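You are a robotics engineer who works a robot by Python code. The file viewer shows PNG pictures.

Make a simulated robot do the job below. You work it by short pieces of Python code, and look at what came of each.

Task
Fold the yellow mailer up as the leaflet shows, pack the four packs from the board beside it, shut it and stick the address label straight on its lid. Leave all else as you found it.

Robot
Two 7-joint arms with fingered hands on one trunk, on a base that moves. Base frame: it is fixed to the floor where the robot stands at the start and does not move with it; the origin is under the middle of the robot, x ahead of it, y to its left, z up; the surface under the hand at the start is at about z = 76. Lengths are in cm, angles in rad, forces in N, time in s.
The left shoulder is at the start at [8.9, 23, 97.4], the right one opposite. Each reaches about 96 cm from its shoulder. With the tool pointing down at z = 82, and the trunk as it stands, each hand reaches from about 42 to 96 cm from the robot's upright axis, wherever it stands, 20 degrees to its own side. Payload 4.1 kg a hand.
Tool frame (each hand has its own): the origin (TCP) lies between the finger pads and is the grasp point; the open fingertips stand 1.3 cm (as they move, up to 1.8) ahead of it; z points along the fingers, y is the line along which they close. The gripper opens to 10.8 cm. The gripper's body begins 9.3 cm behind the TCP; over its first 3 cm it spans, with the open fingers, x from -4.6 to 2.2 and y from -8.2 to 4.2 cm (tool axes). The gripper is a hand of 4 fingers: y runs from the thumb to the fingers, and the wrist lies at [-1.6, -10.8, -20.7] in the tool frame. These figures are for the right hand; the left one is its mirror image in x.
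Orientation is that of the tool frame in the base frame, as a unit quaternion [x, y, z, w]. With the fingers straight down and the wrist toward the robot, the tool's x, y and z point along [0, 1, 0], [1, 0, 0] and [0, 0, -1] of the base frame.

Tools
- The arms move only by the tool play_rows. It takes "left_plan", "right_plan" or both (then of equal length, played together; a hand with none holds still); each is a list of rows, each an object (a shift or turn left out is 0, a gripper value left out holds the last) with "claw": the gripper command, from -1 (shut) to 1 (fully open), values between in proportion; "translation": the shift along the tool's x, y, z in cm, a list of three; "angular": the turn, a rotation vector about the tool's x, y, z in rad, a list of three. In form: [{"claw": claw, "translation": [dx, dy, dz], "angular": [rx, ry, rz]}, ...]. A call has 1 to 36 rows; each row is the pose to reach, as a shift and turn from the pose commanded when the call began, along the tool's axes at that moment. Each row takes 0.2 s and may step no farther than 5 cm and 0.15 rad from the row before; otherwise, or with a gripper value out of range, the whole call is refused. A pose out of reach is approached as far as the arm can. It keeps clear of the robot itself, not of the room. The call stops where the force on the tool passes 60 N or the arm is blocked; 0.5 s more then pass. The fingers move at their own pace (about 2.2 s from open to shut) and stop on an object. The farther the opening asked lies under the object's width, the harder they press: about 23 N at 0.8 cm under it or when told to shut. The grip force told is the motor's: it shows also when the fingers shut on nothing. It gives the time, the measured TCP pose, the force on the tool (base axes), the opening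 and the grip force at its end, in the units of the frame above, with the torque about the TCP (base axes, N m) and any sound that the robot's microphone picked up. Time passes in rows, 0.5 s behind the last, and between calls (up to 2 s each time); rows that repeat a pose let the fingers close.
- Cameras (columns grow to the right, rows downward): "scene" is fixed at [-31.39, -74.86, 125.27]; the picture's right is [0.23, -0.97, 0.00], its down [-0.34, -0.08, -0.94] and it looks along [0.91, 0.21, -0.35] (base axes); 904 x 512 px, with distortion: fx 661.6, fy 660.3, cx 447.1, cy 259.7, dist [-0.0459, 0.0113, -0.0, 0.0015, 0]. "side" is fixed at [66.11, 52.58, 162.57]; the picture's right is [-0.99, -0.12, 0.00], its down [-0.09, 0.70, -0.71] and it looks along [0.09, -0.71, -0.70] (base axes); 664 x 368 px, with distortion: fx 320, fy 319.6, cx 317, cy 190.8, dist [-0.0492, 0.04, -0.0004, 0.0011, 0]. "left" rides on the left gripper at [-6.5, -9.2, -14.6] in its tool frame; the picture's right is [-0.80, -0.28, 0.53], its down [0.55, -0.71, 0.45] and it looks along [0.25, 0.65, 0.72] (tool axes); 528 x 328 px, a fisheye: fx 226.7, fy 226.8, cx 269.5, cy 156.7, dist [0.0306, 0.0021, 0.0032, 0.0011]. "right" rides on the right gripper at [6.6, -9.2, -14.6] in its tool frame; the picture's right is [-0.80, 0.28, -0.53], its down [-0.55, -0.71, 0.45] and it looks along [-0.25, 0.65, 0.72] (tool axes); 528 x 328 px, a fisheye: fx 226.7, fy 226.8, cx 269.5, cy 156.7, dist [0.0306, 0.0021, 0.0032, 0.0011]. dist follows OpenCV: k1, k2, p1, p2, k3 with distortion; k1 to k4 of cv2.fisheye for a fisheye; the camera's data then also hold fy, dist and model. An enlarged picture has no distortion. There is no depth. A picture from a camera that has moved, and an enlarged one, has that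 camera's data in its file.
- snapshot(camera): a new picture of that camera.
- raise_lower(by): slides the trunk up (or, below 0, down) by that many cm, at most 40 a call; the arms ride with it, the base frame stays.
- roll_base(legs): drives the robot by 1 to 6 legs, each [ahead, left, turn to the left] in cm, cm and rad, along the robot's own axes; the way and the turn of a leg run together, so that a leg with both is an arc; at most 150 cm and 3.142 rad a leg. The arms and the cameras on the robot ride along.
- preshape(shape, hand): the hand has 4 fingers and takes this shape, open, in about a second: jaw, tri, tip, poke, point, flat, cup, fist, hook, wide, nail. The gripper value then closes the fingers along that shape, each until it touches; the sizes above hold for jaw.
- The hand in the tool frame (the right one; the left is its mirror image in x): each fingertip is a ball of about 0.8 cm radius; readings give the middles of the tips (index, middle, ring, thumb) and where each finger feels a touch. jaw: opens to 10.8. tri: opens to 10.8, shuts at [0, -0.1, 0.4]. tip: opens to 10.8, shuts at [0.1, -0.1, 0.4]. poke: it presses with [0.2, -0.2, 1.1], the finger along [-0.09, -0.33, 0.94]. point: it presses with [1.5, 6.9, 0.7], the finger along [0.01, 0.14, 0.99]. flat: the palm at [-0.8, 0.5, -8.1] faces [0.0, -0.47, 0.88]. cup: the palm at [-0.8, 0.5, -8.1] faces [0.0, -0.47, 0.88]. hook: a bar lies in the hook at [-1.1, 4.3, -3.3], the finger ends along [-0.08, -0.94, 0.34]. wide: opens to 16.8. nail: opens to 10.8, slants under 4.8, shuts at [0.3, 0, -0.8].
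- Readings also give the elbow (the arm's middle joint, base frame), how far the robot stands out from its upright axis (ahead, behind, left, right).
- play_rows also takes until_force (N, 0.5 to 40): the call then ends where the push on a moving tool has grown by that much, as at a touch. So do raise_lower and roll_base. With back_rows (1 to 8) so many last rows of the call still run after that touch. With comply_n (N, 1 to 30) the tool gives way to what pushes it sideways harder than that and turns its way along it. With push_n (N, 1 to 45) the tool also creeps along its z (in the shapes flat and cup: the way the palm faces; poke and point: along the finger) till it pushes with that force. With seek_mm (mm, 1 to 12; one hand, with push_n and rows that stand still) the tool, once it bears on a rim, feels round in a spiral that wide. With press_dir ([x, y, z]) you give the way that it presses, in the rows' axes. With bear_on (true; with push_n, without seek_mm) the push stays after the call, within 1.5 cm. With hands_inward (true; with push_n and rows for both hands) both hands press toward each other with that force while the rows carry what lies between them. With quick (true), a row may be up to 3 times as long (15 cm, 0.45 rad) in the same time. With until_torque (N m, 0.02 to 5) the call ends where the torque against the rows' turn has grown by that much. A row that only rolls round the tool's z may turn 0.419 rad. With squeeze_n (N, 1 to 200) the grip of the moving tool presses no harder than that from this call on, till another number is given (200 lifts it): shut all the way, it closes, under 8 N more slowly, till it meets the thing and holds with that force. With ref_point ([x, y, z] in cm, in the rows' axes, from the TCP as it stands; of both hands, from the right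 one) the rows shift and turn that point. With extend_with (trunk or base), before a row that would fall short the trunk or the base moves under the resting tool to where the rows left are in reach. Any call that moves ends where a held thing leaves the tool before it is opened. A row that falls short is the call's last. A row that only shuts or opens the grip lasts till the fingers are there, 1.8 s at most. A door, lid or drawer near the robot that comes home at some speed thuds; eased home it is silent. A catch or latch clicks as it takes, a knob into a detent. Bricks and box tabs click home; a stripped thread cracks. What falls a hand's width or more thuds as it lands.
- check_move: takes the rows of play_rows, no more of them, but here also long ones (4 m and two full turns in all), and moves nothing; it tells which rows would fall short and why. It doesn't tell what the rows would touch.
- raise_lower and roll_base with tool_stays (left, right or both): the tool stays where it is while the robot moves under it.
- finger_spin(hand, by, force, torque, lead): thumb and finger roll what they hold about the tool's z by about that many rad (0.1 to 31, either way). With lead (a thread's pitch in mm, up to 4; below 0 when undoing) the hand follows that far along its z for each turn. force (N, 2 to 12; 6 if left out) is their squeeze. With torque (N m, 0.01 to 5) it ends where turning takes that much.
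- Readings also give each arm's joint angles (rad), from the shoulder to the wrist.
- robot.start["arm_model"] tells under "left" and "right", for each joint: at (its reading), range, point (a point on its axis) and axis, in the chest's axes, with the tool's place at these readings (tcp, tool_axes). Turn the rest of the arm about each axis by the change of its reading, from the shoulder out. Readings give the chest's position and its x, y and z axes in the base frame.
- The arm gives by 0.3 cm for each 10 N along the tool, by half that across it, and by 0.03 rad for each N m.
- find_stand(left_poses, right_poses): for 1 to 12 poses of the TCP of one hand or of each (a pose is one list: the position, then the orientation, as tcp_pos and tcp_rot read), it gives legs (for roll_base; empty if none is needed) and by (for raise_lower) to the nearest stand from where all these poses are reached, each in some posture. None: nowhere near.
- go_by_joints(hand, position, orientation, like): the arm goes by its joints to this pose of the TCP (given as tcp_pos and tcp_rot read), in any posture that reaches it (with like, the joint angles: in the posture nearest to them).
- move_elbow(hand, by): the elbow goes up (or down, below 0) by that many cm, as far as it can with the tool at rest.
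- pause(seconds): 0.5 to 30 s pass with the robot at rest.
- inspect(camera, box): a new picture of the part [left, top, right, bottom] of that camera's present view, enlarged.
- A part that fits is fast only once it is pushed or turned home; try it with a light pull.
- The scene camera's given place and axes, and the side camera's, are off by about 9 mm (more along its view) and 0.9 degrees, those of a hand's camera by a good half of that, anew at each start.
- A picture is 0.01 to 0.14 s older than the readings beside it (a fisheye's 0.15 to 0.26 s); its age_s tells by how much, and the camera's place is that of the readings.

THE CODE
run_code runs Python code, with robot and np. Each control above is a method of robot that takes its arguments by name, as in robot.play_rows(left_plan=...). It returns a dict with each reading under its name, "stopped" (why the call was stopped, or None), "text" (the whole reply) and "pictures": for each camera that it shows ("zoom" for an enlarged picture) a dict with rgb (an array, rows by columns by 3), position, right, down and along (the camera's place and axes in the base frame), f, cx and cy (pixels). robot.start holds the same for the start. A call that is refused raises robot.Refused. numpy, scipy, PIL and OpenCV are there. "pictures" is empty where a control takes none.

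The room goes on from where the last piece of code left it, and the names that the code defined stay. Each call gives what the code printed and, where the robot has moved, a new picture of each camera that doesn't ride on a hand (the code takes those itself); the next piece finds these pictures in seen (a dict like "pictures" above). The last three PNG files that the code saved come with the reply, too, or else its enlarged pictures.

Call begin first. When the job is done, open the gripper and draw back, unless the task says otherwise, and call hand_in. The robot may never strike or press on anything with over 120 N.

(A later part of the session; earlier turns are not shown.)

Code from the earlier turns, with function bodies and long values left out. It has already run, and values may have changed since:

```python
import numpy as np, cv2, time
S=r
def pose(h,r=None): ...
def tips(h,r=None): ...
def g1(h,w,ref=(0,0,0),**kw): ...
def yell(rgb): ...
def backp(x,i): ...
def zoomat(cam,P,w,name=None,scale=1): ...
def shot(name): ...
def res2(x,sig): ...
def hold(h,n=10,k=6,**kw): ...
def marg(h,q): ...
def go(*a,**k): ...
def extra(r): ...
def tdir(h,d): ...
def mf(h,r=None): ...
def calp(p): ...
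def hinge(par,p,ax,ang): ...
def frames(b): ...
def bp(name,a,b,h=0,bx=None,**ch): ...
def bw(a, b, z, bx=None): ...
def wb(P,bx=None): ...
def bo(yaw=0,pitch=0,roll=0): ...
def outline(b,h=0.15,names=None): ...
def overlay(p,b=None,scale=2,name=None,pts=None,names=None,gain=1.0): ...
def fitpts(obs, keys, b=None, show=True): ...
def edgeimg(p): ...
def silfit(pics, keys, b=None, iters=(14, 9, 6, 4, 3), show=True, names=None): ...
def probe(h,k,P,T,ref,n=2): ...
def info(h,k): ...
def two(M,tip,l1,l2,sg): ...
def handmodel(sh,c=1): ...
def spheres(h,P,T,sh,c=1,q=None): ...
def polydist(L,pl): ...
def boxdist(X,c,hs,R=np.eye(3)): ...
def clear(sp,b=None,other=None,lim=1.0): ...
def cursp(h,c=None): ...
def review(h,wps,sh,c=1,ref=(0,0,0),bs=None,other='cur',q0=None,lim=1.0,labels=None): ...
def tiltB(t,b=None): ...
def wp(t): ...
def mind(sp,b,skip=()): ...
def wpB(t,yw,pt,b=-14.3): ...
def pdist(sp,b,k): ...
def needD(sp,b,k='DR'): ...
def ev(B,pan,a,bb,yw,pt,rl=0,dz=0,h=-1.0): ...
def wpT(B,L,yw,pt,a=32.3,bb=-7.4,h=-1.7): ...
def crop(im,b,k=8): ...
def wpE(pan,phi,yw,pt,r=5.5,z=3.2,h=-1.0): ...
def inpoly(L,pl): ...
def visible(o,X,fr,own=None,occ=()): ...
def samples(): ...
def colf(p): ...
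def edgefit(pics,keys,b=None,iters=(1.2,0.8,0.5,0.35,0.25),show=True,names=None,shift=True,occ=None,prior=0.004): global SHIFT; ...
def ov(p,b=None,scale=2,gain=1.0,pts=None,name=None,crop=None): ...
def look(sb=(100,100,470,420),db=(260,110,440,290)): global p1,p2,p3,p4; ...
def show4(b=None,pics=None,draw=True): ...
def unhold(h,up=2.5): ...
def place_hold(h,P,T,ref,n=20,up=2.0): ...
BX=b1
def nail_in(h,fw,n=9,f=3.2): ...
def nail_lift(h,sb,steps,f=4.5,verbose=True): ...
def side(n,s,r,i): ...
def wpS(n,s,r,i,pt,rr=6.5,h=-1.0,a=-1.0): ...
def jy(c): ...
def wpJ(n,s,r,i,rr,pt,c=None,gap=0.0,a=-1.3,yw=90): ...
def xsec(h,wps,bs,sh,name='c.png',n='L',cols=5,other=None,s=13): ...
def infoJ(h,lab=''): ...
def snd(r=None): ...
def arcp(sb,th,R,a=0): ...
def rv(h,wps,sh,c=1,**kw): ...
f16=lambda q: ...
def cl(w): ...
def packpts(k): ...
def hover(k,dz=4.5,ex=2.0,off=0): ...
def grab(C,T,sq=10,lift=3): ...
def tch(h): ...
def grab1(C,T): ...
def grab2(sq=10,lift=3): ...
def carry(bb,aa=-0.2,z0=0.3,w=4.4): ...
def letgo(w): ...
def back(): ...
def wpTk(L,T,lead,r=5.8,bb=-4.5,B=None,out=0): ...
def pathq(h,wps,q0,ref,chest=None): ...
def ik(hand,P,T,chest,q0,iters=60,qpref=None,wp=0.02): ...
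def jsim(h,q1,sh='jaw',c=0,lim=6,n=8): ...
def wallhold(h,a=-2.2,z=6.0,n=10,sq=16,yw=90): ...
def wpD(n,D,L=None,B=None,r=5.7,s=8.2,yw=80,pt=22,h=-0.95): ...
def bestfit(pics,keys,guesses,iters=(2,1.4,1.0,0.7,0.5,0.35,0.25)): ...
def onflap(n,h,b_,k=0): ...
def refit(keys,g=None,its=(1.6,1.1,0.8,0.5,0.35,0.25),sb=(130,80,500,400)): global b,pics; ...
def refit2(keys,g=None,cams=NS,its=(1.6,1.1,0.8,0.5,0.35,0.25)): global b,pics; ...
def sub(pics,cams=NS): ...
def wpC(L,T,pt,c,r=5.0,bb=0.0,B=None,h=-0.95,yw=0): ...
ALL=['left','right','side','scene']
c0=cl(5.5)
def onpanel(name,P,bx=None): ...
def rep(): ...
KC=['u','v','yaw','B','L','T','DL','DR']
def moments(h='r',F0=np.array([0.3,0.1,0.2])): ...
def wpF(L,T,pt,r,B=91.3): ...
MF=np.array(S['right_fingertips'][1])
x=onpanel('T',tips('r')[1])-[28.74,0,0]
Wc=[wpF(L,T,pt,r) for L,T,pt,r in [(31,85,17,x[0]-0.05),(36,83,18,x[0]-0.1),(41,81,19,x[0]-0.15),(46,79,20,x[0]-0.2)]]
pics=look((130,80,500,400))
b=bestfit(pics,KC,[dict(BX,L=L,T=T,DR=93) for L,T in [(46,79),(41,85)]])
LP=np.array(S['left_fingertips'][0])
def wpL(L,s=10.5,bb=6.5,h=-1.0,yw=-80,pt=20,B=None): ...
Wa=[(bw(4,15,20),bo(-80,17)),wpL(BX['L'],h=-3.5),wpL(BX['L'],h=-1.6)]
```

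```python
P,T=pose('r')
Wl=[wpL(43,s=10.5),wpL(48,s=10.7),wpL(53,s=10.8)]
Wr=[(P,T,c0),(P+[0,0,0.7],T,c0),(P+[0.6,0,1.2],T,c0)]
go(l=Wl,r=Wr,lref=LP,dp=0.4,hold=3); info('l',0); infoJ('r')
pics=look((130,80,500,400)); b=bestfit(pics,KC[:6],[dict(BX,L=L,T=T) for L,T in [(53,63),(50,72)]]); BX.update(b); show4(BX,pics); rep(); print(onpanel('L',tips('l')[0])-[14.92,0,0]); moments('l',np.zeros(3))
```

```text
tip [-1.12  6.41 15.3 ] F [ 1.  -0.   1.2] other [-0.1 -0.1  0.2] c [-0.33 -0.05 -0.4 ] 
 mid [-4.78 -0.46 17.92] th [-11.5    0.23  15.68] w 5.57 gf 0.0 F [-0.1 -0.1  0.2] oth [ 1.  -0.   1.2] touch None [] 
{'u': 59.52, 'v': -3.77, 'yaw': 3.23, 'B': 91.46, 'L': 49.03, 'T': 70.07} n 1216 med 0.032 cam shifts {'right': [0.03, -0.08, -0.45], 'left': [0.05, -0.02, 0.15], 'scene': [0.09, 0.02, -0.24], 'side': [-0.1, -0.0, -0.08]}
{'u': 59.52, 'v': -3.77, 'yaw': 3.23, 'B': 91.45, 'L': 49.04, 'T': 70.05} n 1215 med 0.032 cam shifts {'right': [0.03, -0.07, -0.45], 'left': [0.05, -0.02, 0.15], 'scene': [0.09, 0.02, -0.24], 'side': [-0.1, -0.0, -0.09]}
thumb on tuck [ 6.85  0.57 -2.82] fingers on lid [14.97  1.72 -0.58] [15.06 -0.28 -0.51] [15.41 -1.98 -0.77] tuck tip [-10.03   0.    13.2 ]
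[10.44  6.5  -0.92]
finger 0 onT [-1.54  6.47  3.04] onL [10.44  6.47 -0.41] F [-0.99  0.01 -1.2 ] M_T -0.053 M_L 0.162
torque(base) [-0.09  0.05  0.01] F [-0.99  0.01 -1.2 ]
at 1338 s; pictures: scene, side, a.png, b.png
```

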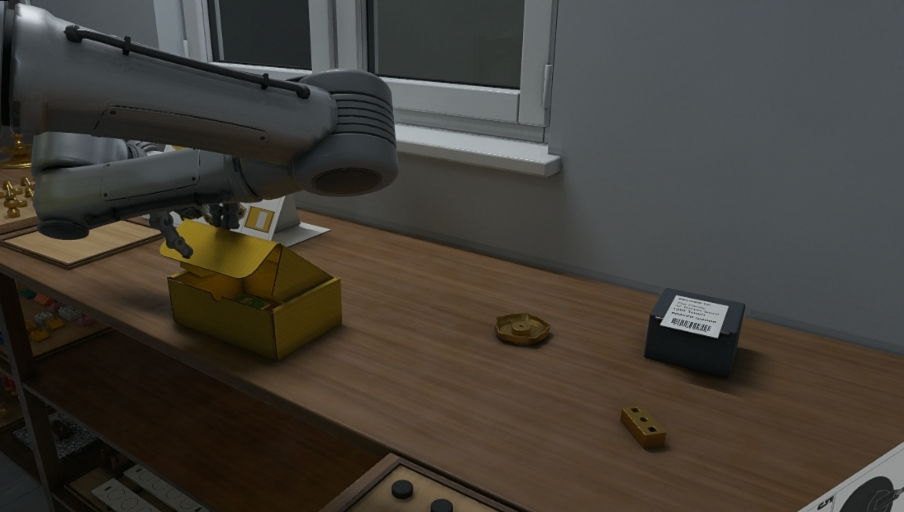

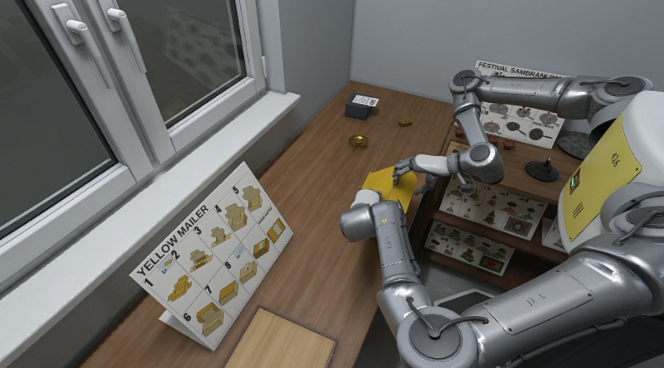

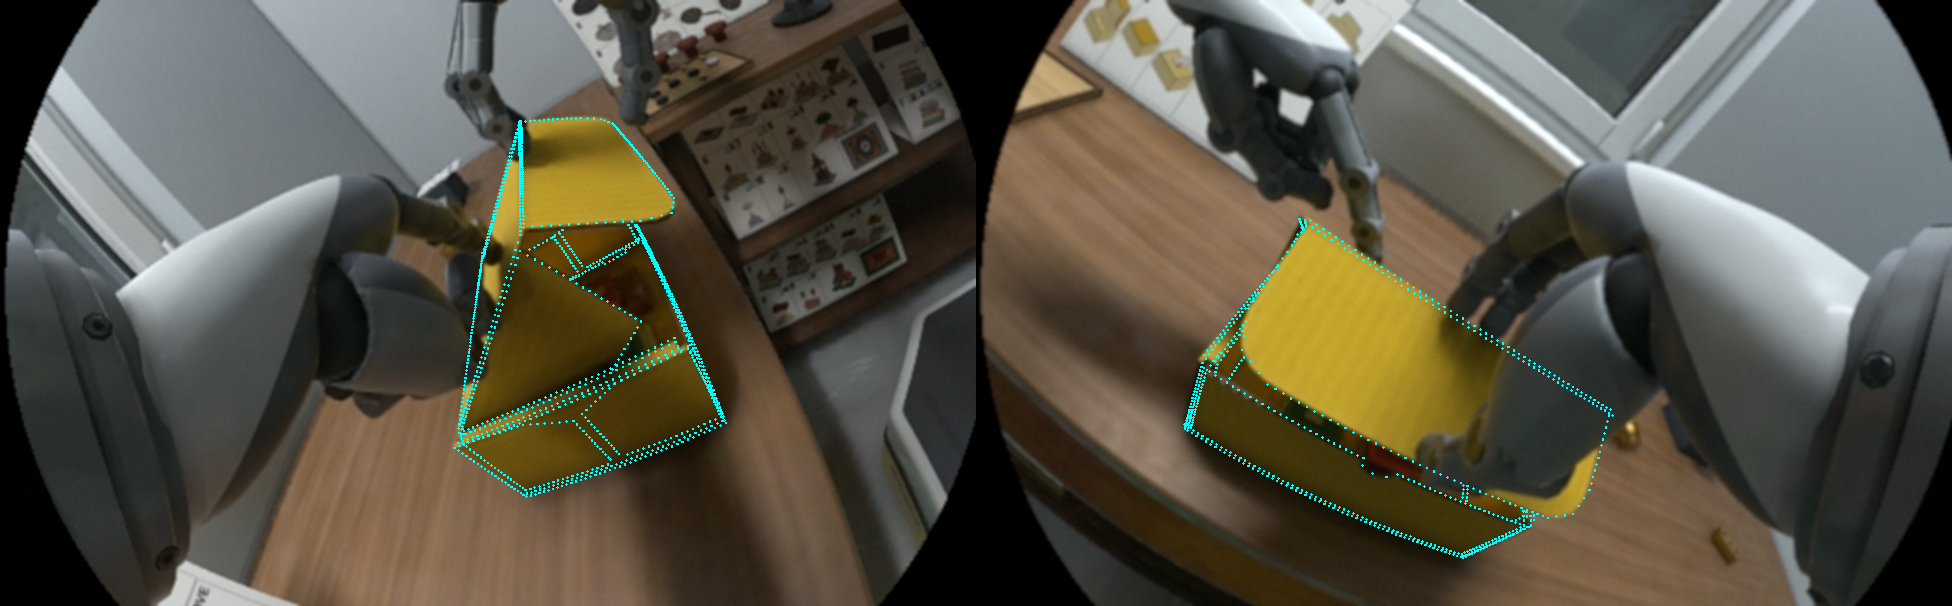

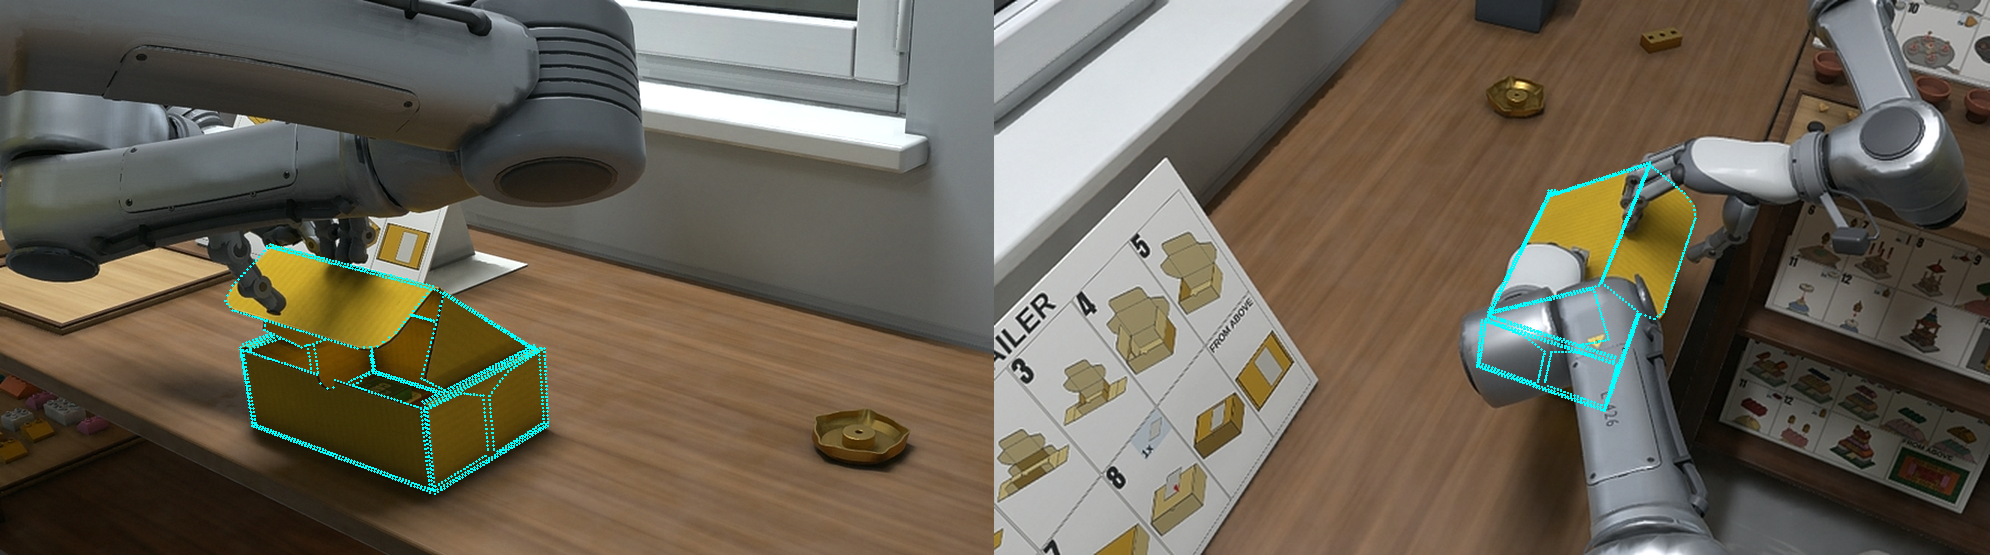

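```python
from scipy.optimize import brentq
TH=np.array([-0.3,-3.48,0.38]); MFg=np.array([-0.95,3.52,0.40])
print(S['right_fingertips'])
def wpC2(L,T,r=5.0,hf=-1.0,ht=-0.98,bb=0.0,B=None,pt=None):
    B=BX['B'] if B is None else B; bx=dict(BX,B=B,L=L,T=T)
    Pt=bp('T',28.74+r,bb,ht,bx=bx)
    f=lambda p: onpanel('L',Pt+bo(0,p)@(MFg-TH),bx)[2]-hf
    p=brentq(f,-25,60) if pt is None else pt
    Tt=bo(0,p); s=onpanel('L',Pt+Tt@(MFg-TH),bx)-[14.92,0,0]
    print('L',L,'T',T,'r',r,'pitch %.1f'%p,'finger',s.round(2),'thumb',wb(Pt).round(2),'tuck tip',wb(bp('T',35.95,0,-0.15,bx=bx)).round(2))
    return (Pt-Tt@TH,Tt,c0)
seq=[(49,70,5,dict(pt=20,ht=-2)),(49,70,4.9,dict(pt=18)),(50,80,4.8,dict(pt=16)),(52,88,4.7,{}),(54,96,4.7,{}),(56,104,4.7,{}),(59,105,4.7,{}),(63,105,4.7,{})]
Wc=[wpC2(L,T,r,**k) for L,T,r,k in seq]
rv('r',Wc,'jaw',c0,bs=[dict(BX,L=L,T=T) for L,T,r,k in seq],lim=2.5)
```

```text
[[0.94, 3.52, 0.41], [-1.07, 3.47, 0.4], [-2.77, 3.56, -0.01], [-0.4, -3.61, 0.23]]
L 49 T 70 r 5 pitch 20.0 finger [13.84 -0.65 -2.01] thumb [-9.06  0.   15.94] tuck tip [-10.03   0.    13.22]
L 49 T 70 r 4.9 pitch 18.0 finger [12.64 -0.65 -1.63] thumb [-8.46  0.   15.11] tuck tip [-10.03   0.    13.22]
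L 50 T 80 r 4.8 pitch 16.0 finger [11.54 -0.65 -1.13] thumb [-8.13 -0.   14.12] tuck tip [-9.39 -0.   11.9 ]
L 52 T 88 r 4.7 pitch 17.6 finger [10.85 -0.65 -1.  ] thumb [-7.88  0.   13.11] tuck tip [-8.79  0.   10.63]
L 54 T 96 r 4.7 pitch 21.2 finger [10.35 -0.65 -1.  ] thumb [-7.57  0.   12.12] tuck tip [-8.04 -0.    9.52]
L 56 T 104 r 4.7 pitch 23.5 finger [ 9.71 -0.65 -1.  ] thumb [-7.15 -0.   11.24] tuck tip [-7.16  0.    8.59]
L 59 T 105 r 4.7 pitch 26.5 finger [ 9.62 -0.65 -1.  ] thumb [-7.23 -0.   10.46] tuck tip [-7.06 -0.    7.82]
L 63 T 105 r 4.7 pitch 30.5 finger [ 9.62 -0.65 -1.  ] thumb [-7.37 -0.    9.46] tuck tip [-7.01 -0.    6.85]
0 ok m0.14 j4 q6 -1.8 ez110 L:idx3 1.0,mid3 1.0 | T:th3 1.1,mid3 1.1
1 ok m0.17 j4 q6 -1.7 ez108 L:idx3 0.7,mid3 0.7 | T:th3 0.1,idx3 1.2
2 ok m0.20 j4 q6 -1.7 ez107 L:idx3 0.2,mid3 0.2 | T:th3 0.1,ring3 1.5
3 ok m0.23 j4 q6 -1.7 ez104 L:idx3 0.0,mid3 0.0 | T:th3 0.1,ring3 1.9
4 ok m0.27 j4 q6 -1.7 ez101 L:mid3 0.0,idx3 0.0 | T:th3 0.1,th2 2.3
5 ok m0.31 j4 q6 -1.6 ez98 L:idx3 0.0,mid3 0.0 | T:th3 0.1,th2 2.0
6 ok m0.34 j4 q6 -1.6 ez94 F:th3 2.0 | L:idx3 0.0,mid3 0.0 | T:th3 0.1,th2 2.0
7 ok m0.38 j4 q6 -1.5 ez91 F:th3 1.2 | L:idx3 0.0,mid3 0.0 | T:th3 0.1,th2 2.0
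at 1338 s; pictures: none, as the robot has not moved
```

```python
g1('r',Wc[:4],dp=0.7,hold=3); infoJ('r'); info('l',0)
pics=look((130,80,500,400)); b=bestfit(pics,KC[:6],[dict(BX,L=L,T=T) for L,T in [(52,88)]]); BX.update(b); show4(BX,pics); rep(); print(onpanel('L',tips('l')[0])-[14.92,0,0])
```

```text
mid [-1.29 -0.73 15.31] th [-8.02 -0.01 13.32] w 5.57 gf 0.1 F [-1.3 -0.4  1.6] oth [ 0.1 -0.1 -0.2] touch ---x [] 
tip [-0.54  6.49 15.26] F [ 0.1 -0.1 -0.2] other [-1.2 -0.5  1.6] c None 
{'u': 59.53, 'v': -3.74, 'yaw': 3.23, 'B': 91.28, 'L': 52.98, 'T': 82.64} n 1069 med 0.031 cam shifts {'right': [0.11, -0.03, -0.52], 'left': [-0.06, -0.05, 0.09], 'scene': [0.05, 0.02, -0.22], 'side': [-0.06, -0.01, -0.1]}
thumb on tuck [ 4.55 -0.04 -0.9 ] fingers on lid [10.95  1.24 -1.21] [10.99 -0.77 -1.16] [11.27 -2.47 -1.48] tuck tip [-9.31 -0.   10.86]
[10.35  6.46 -1.56]
at 1341 s; pictures: scene, side, a.png, b.png
```

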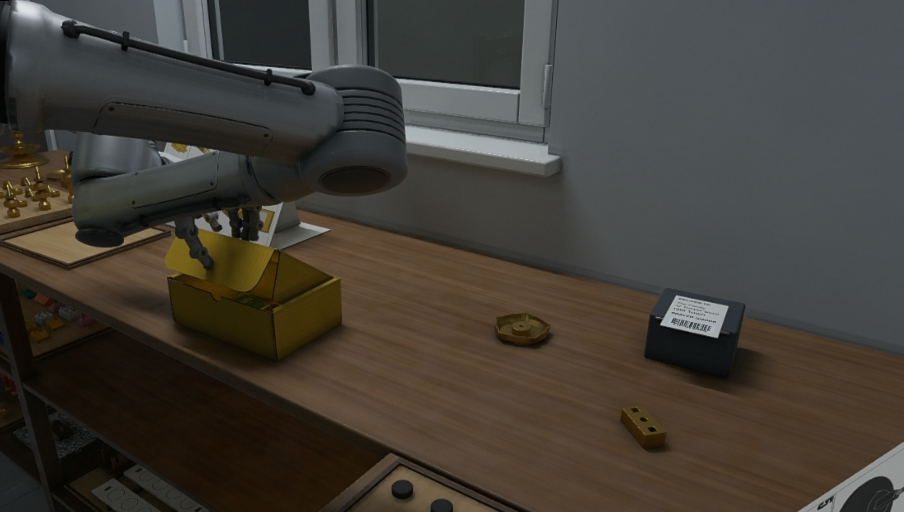

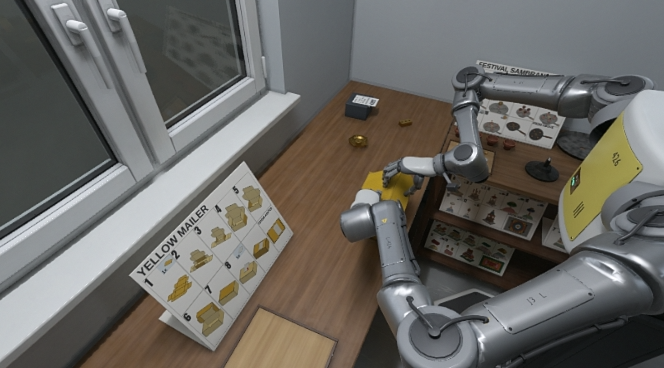

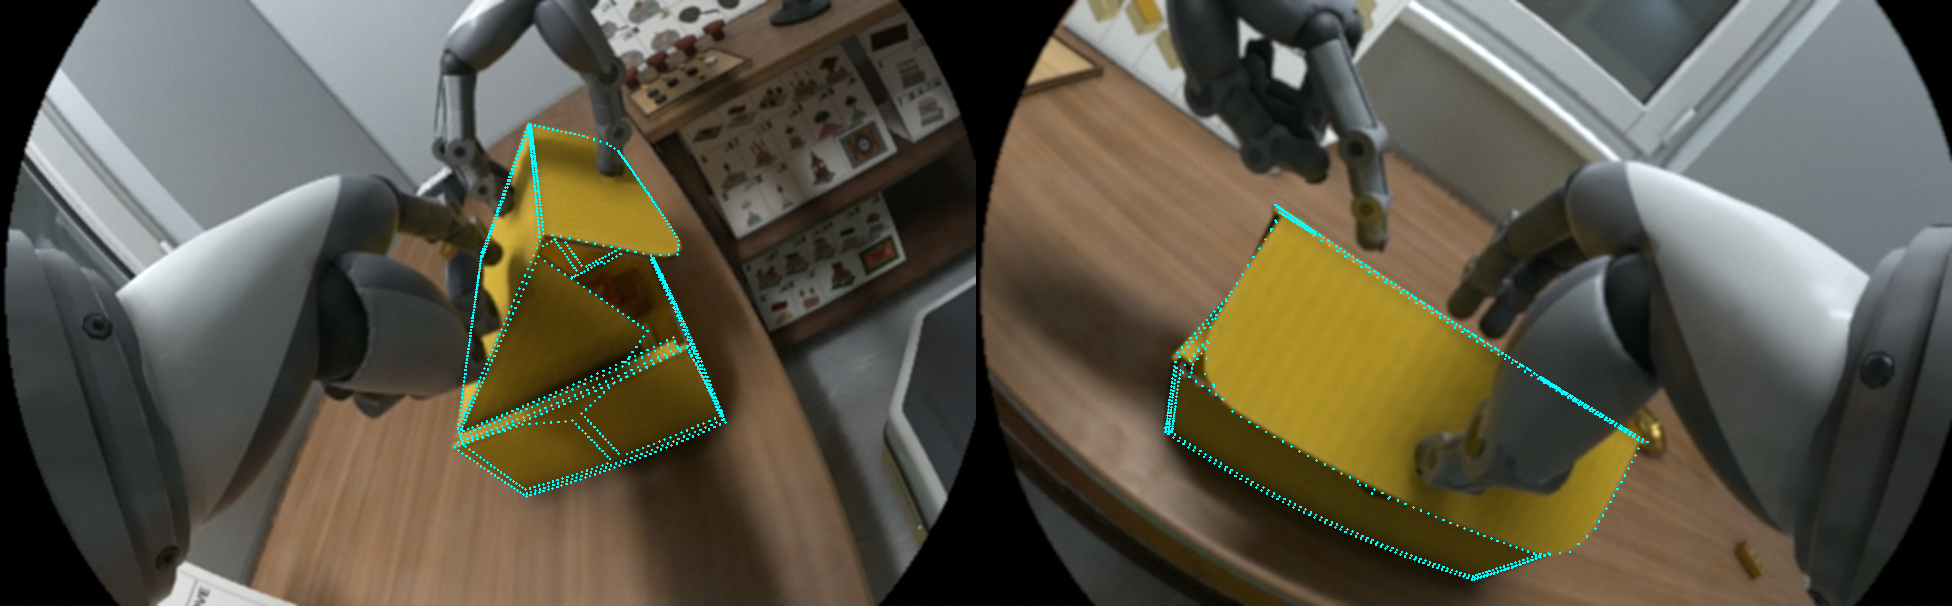

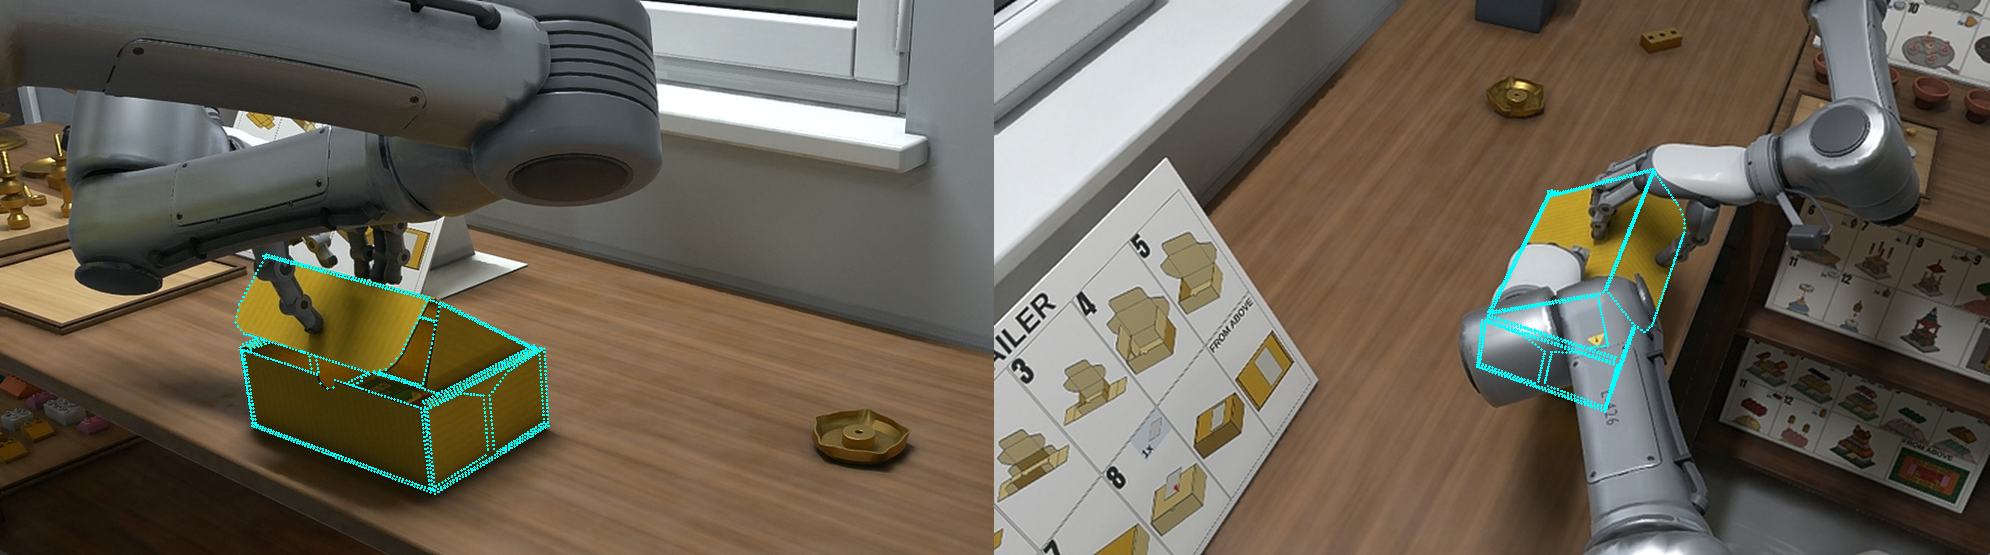

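```python
aB=wb(bp('B',7.12+5.5,1.5,-0.95))[0]; print(aB)
for yw,pt in [(-100,18),(-105,20)]:
    Ws=[(bw(2.5,8,17),bo(-82,20)),(bw(9,7,15),bo(-92,18)),(bw(aB+2.0,3,9),bo(yw,pt)),(bw(aB+1.2,1.5,5.5),bo(yw,pt)),(bw(aB,1.5,5.5),bo(yw,pt))]
    rv('l',Ws,'point',ref=LP,lim=2.0)
    print(g1('l',Ws,LP,check=True)['text'][:60])
```

```text
7.946998430181152
0 ok m0.63 j4 q6 -0.6 ez113 
1 ok m0.92 j5 q6 -1.1 ez108 
2 ok m0.75 j6 q6 -1.3 ez105 
3 ok m0.76 j6 q6 -1.2 ez103 B:idx3 1.3,idx2 1.5 | L:idx2 1.6,idx3 1.6
4 ok m0.77 j6 q6 -1.2 ez102 B:idx3 0.1,idx2 0.3 | L:idx2 0.4,idx3 0.5 | SL:th2 1.8,th1 1.8
every row is in reach
left fingertips at the last pose, as now bent (base frame): [[62.5, -25.2, 81.5], [68.9, -18.3, 84.9], [70.6, -18.7, 85.6], [64.7, -21.8, 83.3]]
every row is in reach
left fingertips at the last pose, as n
0 ok m0.63 j4 q6 -0.6 ez113 
1 ok m0.92 j5 q6 -1.1 ez108 
2 ok m0.62 j6 q6 -1.4 ez106 
3 ok m0.63 j6 q6 -1.4 ez105 B:idx3 1.3,idx2 1.6 | L:idx2 1.7,idx3 1.7
4 ok m0.65 j6 q6 -1.4 ez103 B:idx3 0.1,idx2 0.4 | L:idx2 0.6,idx3 0.6
every row is in reach
left fingertips at the last pose, as now bent (base frame): [[62.4, -25.2, 81.5], [69.6, -18.8, 84.6], [71.2, -19.3, 85.2], [65.0, -21.9, 83.2]]
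every row is in reach
left fingertips at the last pose, as n
at 1341 s; pictures: scene, side
```

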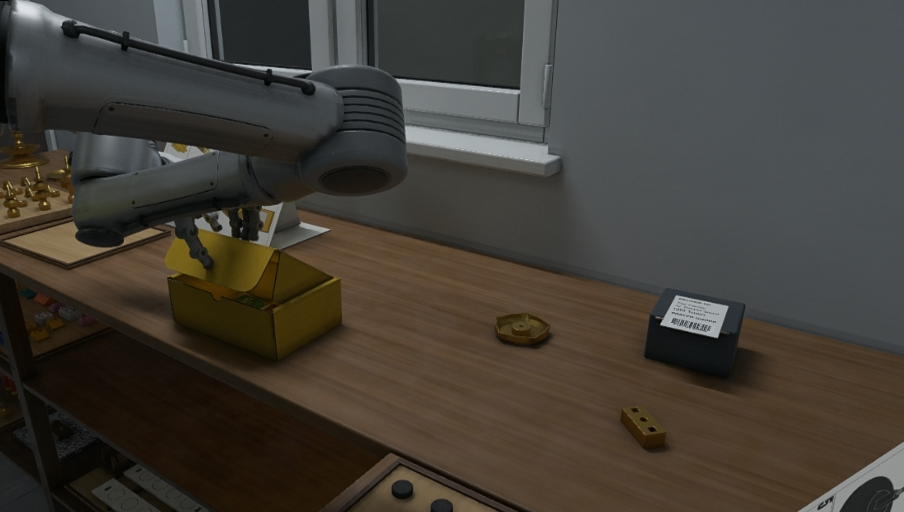

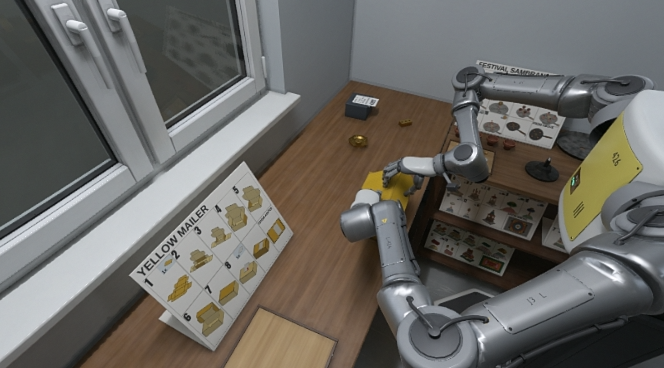

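```python
yw,pt=-101,18
Ws=[(bw(2.5,8,17),bo(-82,20)),(bw(9,7,15),bo(-92,18)),(bw(aB+2.0,3,9),bo(yw,pt)),(bw(aB+1.2,1.0,5.5),bo(yw,pt))]
g1('l',Ws,LP,dp=1.8,hold=1); info('l',0)
refit2(KC[:6],cams=ALL); rep()
aB=wb(bp('B',7.12+5.5,1.0,-0.95))[0]
g1('l',(bw(aB+0.1,1.0,5.5),bo(yw,pt)),LP,dp=0.4,hold=2); info('l',0)
seq=[(53,92,4.6,{}),(54,100,4.6,{})]
Wc=[wpC2(L,T,r,ht=-0.9,**k) for L,T,r,k in seq]
g1('r',Wc,dp=0.4,hold=3); infoJ('r'); info('l',0)
pics=look((130,80,500,400)); b=bestfit(pics,KC[:6],[dict(BX,L=L,T=T) for L,T in [(54,97)]]); BX.update(b); show4(BX,pics); rep()
```

```text
tip [9.02 1.16 5.4 ] F [-0.7  0.3  1.2] other [-0.1 -0.3  1.1] c None 
{'u': 59.41, 'v': -3.87, 'yaw': 3.02, 'B': 89.49, 'L': 55.29, 'T': 81.97} n 1089 med 0.029 cam shifts {'right': [0.02, -0.25, -0.76], 'left': [-0.17, -0.18, 0.01], 'scene': [0.11, 0.14, -0.42], 'side': [-0.08, -0.07, -0.02]}
thumb on tuck [ 4.58  0.1  -0.99] fingers on lid [10.99  1.32 -1.21] [11.02 -0.69 -1.17] [11.29 -2.4  -1.49] tuck tip [-9.15 -0.   10.77]
tip [8.22 0.97 5.57] F [ 0.  -0.4  0.1] other [-0.8  0.4  1.4] c None 
L 53 T 92 r 4.6 pitch 16.2 finger [10.4  -0.65 -1.  ] thumb [-7.18 -0.   13.14] tuck tip [-8.08 -0.   10.58]
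L 54 T 100 r 4.6 pitch 18.0 finger [ 9.83 -0.65 -1.  ] thumb [-6.78  0.   12.46] tuck tip [-7.27  0.    9.79]
 mid [-0.06 -0.79 14.76] th [-6.86  0.02 12.67] w 5.52 gf 0.0 F [-2.4 -0.2  1.5] oth [1.6 0.3 0. ] touch ---x [] 
tip [8.28 0.93 5.6 ] F [1.6 0.4 0. ] other [-2.4 -0.3  1.5] c [-0.59 -0.18 -0.07] 
{'u': 59.81, 'v': -3.74, 'yaw': 3.57, 'B': 90.72, 'L': 53.75, 'T': 94.4} n 1054 med 0.033 cam shifts {'right': [0.16, -0.16, -0.45], 'left': [-0.16, -0.17, -0.03], 'scene': [0.04, 0.1, -0.24], 'side': [-0.04, -0.05, -0.13]}
thumb on tuck [ 4.41 -0.02 -0.89] fingers on lid [10.    1.11 -1.23] [10.06 -0.9  -1.19] [10.36 -2.6  -1.49] tuck tip [-8.08  0.    9.89]
at 1348 s; pictures: scene, side, a.png, b.png
```

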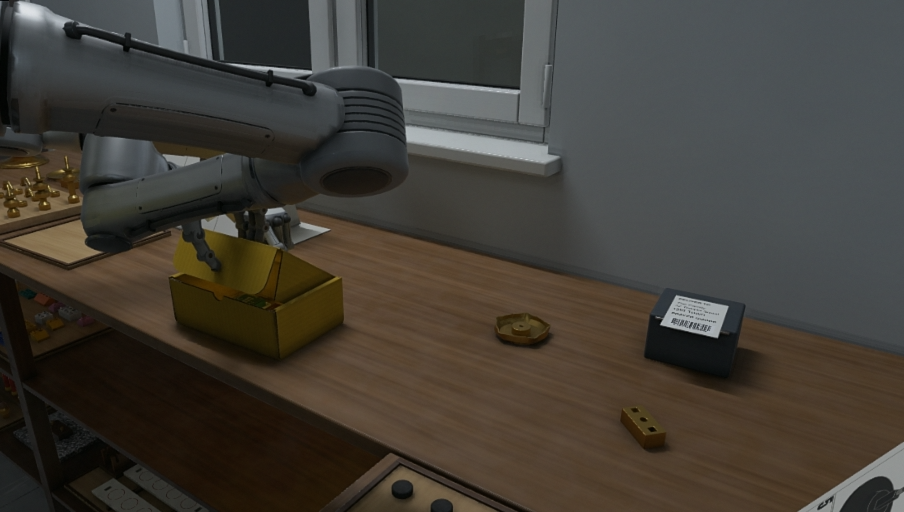

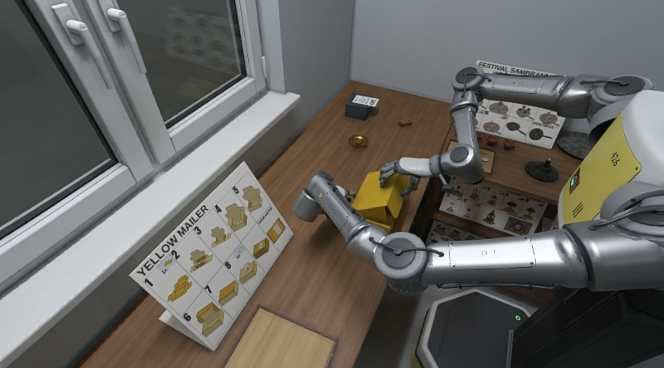

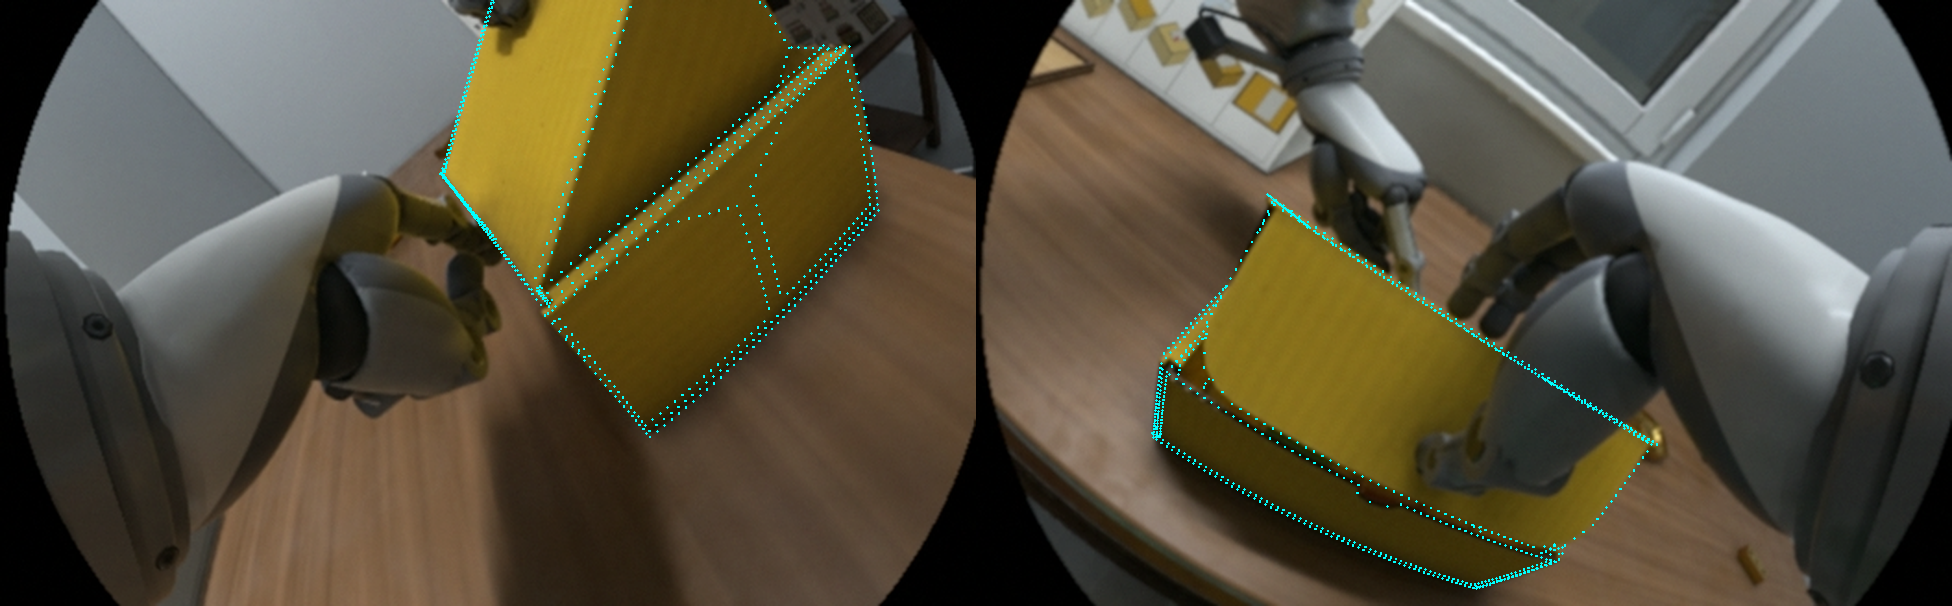

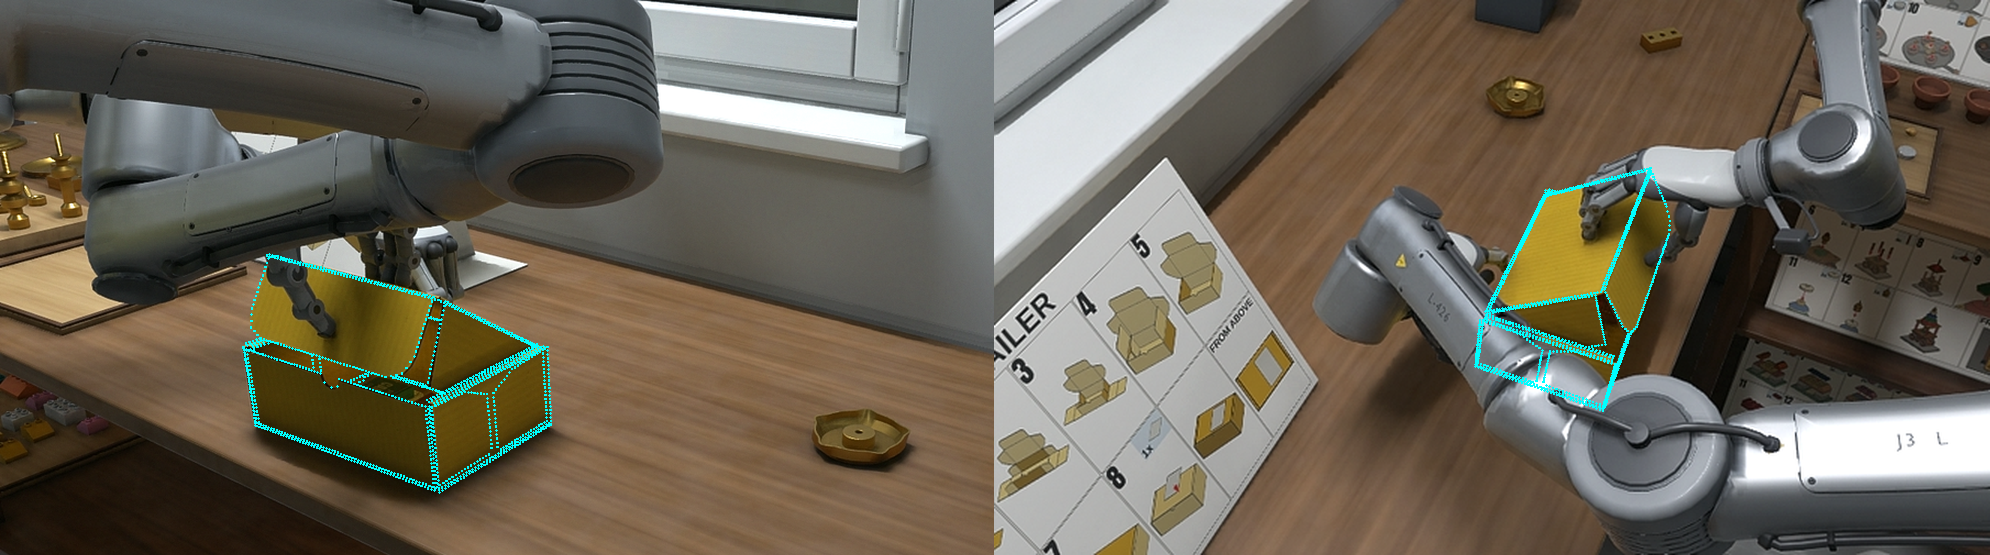

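```python
seq=[(55,100,4.45,{}),(57,104.5,4.45,{})]
Wc=[wpC2(L,T,r,ht=-0.89,hf=-1.1,**k) for L,T,r,k in seq]
g1('r',Wc,dp=0.35,hold=3); infoJ('r'); info('l',0)
pics=look((130,80,500,400)); b=bestfit(pics,KC[:6]+['F'],[dict(BX,L=L,T=T) for L,T in [(57,103)]]); BX.update(b); show4(BX,pics); rep()
print('F top inner',wb(bp('F',-14.92,0,0.15)).round(2),wb(bp('F',-14.92,0,-0.15)).round(2))
z=zoomat('side',bw(-7,8,8),7,name='c.png',scale=1)
```

```text
L 55 T 100 r 4.45 pitch 19.5 finger [ 9.77 -0.65 -1.1 ] thumb [-7.04  0.   12.04] tuck tip [-7.5   0.    9.22]
L 57 T 104.5 r 4.45 pitch 21.4 finger [ 9.41 -0.65 -1.1 ] thumb [-6.87  0.   11.36] tuck tip [-7.01  0.    8.51]
 mid [-0.48 -0.79 13.76] th [-7.17 -0.03 11.31] w 5.55 gf 0.1 F [-2.8 -0.8  1.6] oth [ 2.  -0.6  0.5] touch ---x [] 
tip [7.89 0.75 5.6 ] F [ 2.  -0.5  0.5] other [-2.8 -1.   1.6] c [-0.56 -0.1  -0.03] 
{'u': 59.88, 'v': -3.79, 'yaw': 3.62, 'B': 91.4, 'L': 56.28, 'T': 100.7, 'F': 87.63} n 1079 med 0.032 cam shifts {'right': [0.16, -0.29, -0.36], 'left': [-0.14, -0.25, -0.02], 'scene': [0.12, 0.05, -0.23], 'side': [-0.12, 0.03, -0.05]}
thumb on tuck [ 4.66  0.04 -0.83] fingers on lid [ 9.4   1.28 -0.94] [ 9.43 -0.73 -0.91] [ 9.7  -2.43 -1.23] tuck tip [-7.55  0.    8.69]
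F top inner [-7.29  0.    7.95] [-7.59 -0.    7.94]
at 1350 s; pictures: scene, side, a.png, b.png, c.png
```

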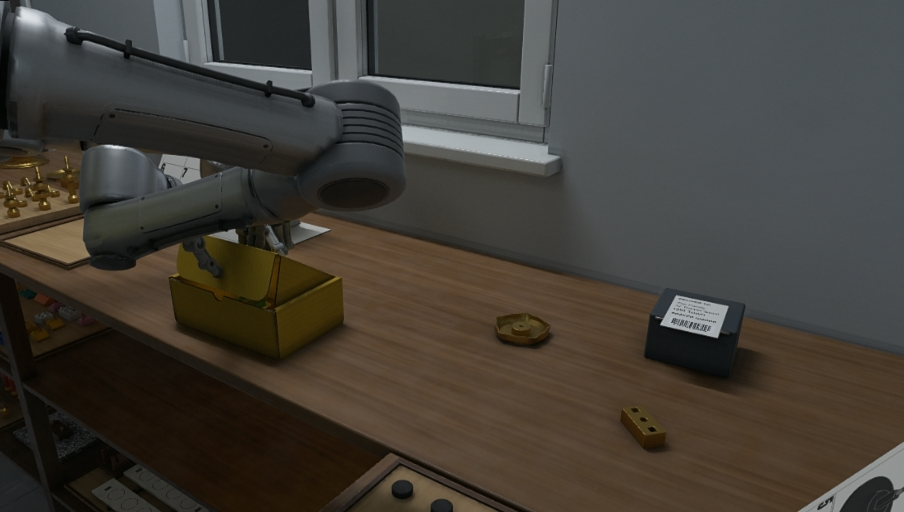

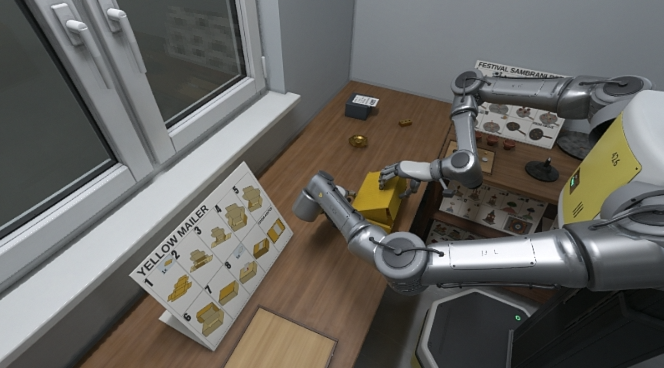

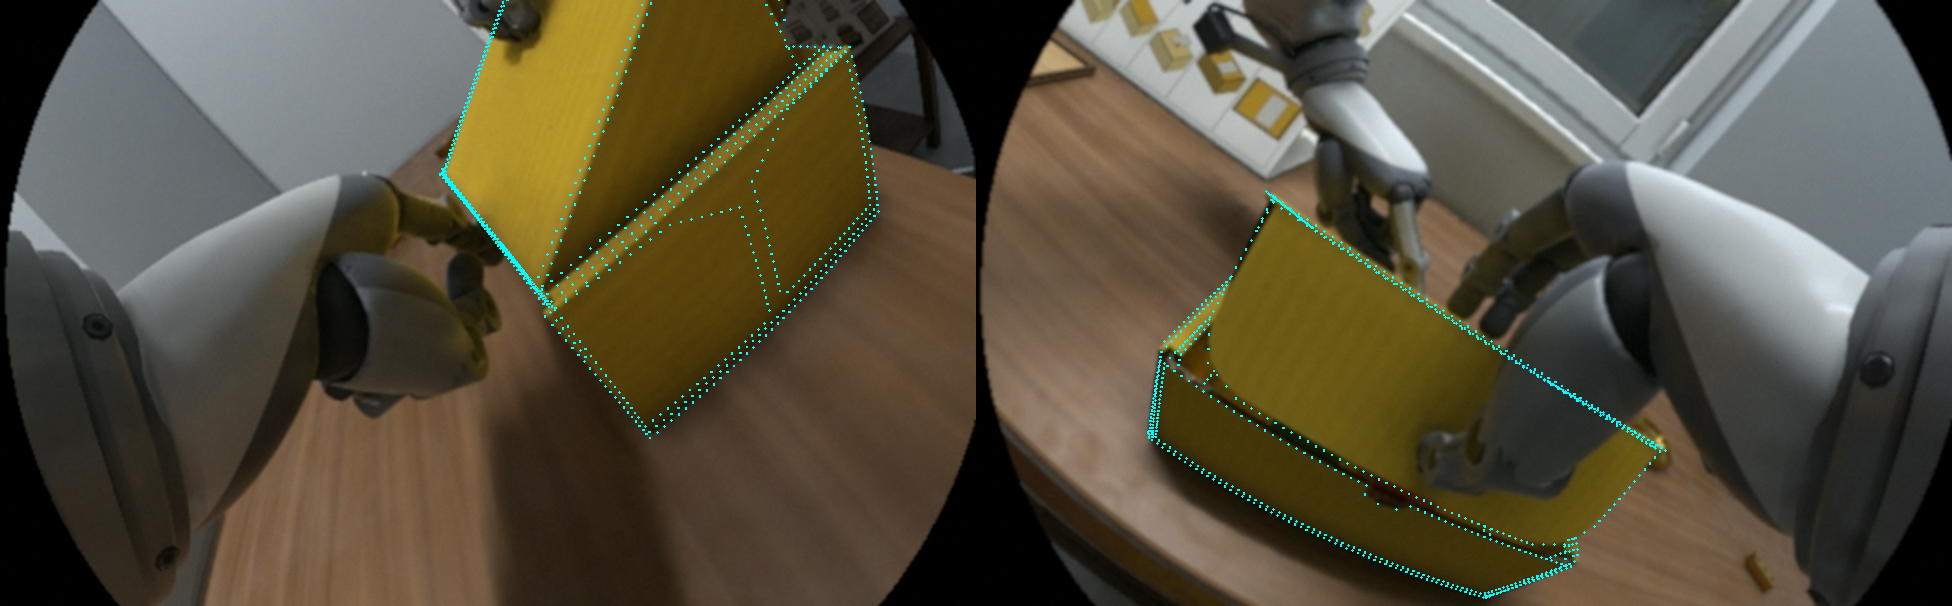

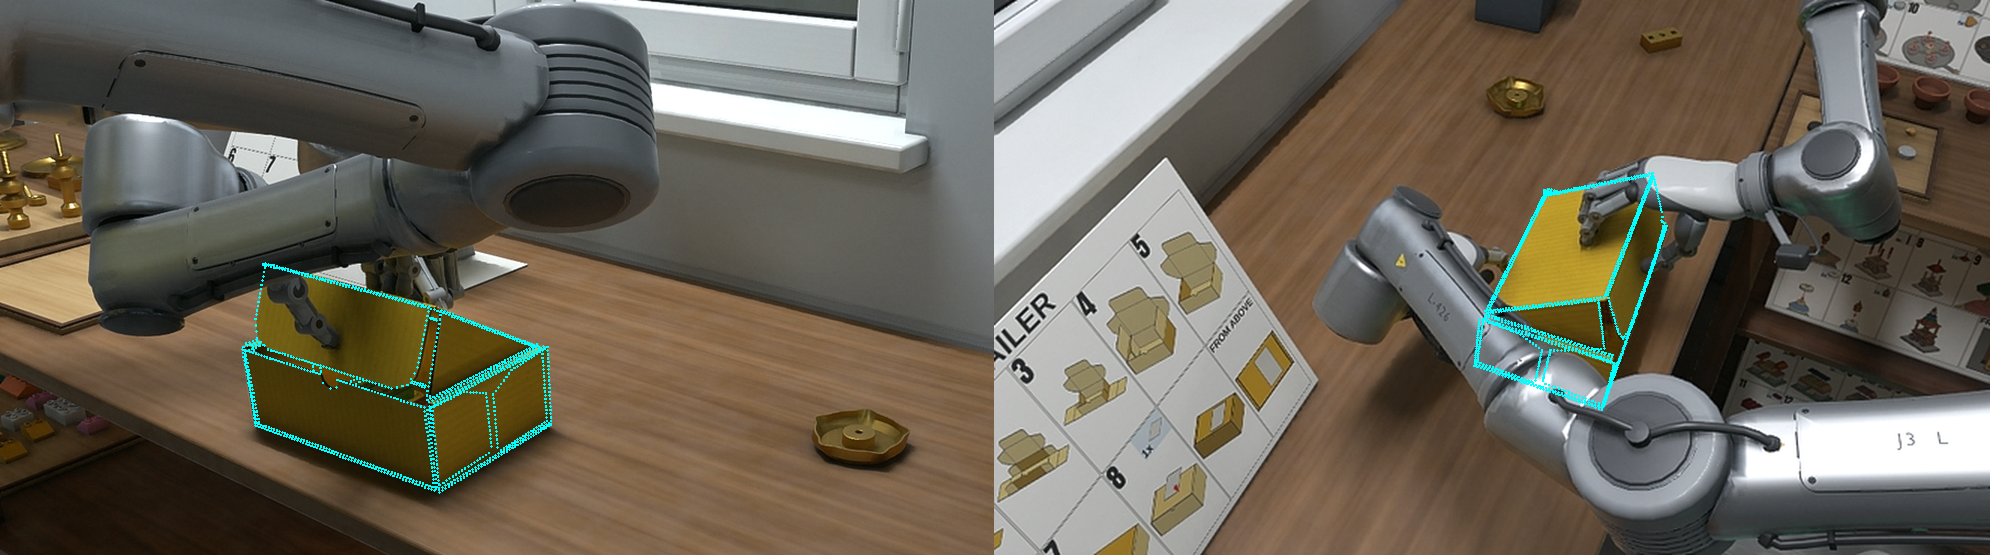

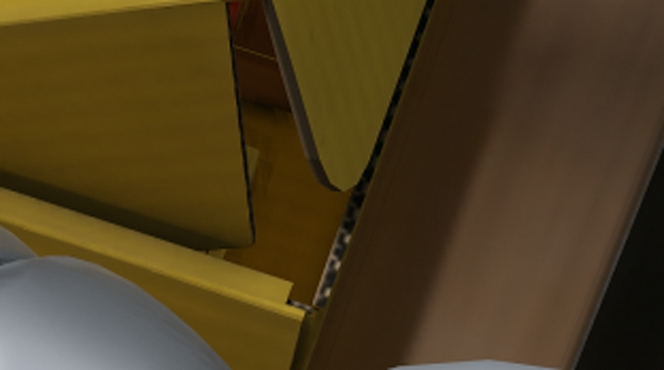

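```python
P,T=pose('r')
TH=np.array(S['right_fingertips'][3]); MFg=np.array(S['right_fingertips'][1])
xt=onpanel('T',tips('r')[3])-[28.74,0,0]; xf=onpanel('L',tips('r')[1])-[14.92,0,0]; print(xt,xf,TH,MFg)
w=wpC2(57,103.5,xt[0],ht=xt[2],hf=xf[2],bb=xt[1]); print(wb(w[0])-wb(P))
g1('r',[w],dp=0.2,hold=3); infoJ('r'); info('l',0)
pics=look((130,80,500,400)); b=bestfit(pics,KC[:6]+['F'],[dict(BX,L=L,T=T) for L,T in [(57,103)]]); BX.update(b); rep()
print('F top inner',wb(bp('F',-14.92,0,0.15)).round(2))
z=zoomat('side',bw(-7,0,8),12,name='c.png',scale=1); z=zoomat('scene',bw(-7,0,8),14,name='d.png',scale=1)
```

```text
[ 4.66  0.04 -0.83] [ 9.43 -0.73 -0.91] [-0.27 -3.64  0.27] [-1.07  3.47  0.4 ]
L 57 T 103.5 r 4.655776371399067 pitch 21.8 finger [ 9.2  -0.76 -0.91] thumb [-7.08  0.04 11.02] tuck tip [-7.22  0.    8.38]
[ 0.14 -0.01 -0.26]
 mid [-0.44 -0.72 13.48] th [-6.96  0.13 10.96] w 5.52 gf 0.0 F [-2.3 -1.   1.7] oth [ 1.8 -0.3  0.5] touch ---x [] 
tip [7.94 0.91 5.45] F [ 1.8 -0.2  0.5] other [-2.3 -1.1  1.7] c [-0.67 -0.17 -0.02] 
{'u': 59.84, 'v': -3.85, 'yaw': 3.68, 'B': 90.72, 'L': 59.28, 'T': 102.06, 'F': 89.86} n 1068 med 0.031 cam shifts {'right': [-0.02, -0.22, -0.63], 'left': [-0.18, -0.35, -0.05], 'scene': [0.15, 0.1, -0.33], 'side': [-0.12, -0.01, -0.01]}
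thumb on tuck [ 4.32  0.19 -0.67] fingers on lid [ 9.15  1.34 -1.12] [ 9.2  -0.67 -1.08] [ 9.47 -2.37 -1.4 ] tuck tip [-7.31 -0.    8.05]
F top inner [-6.99  0.    7.95]
at 1351 s; pictures: scene, side, c.png, d.png
```

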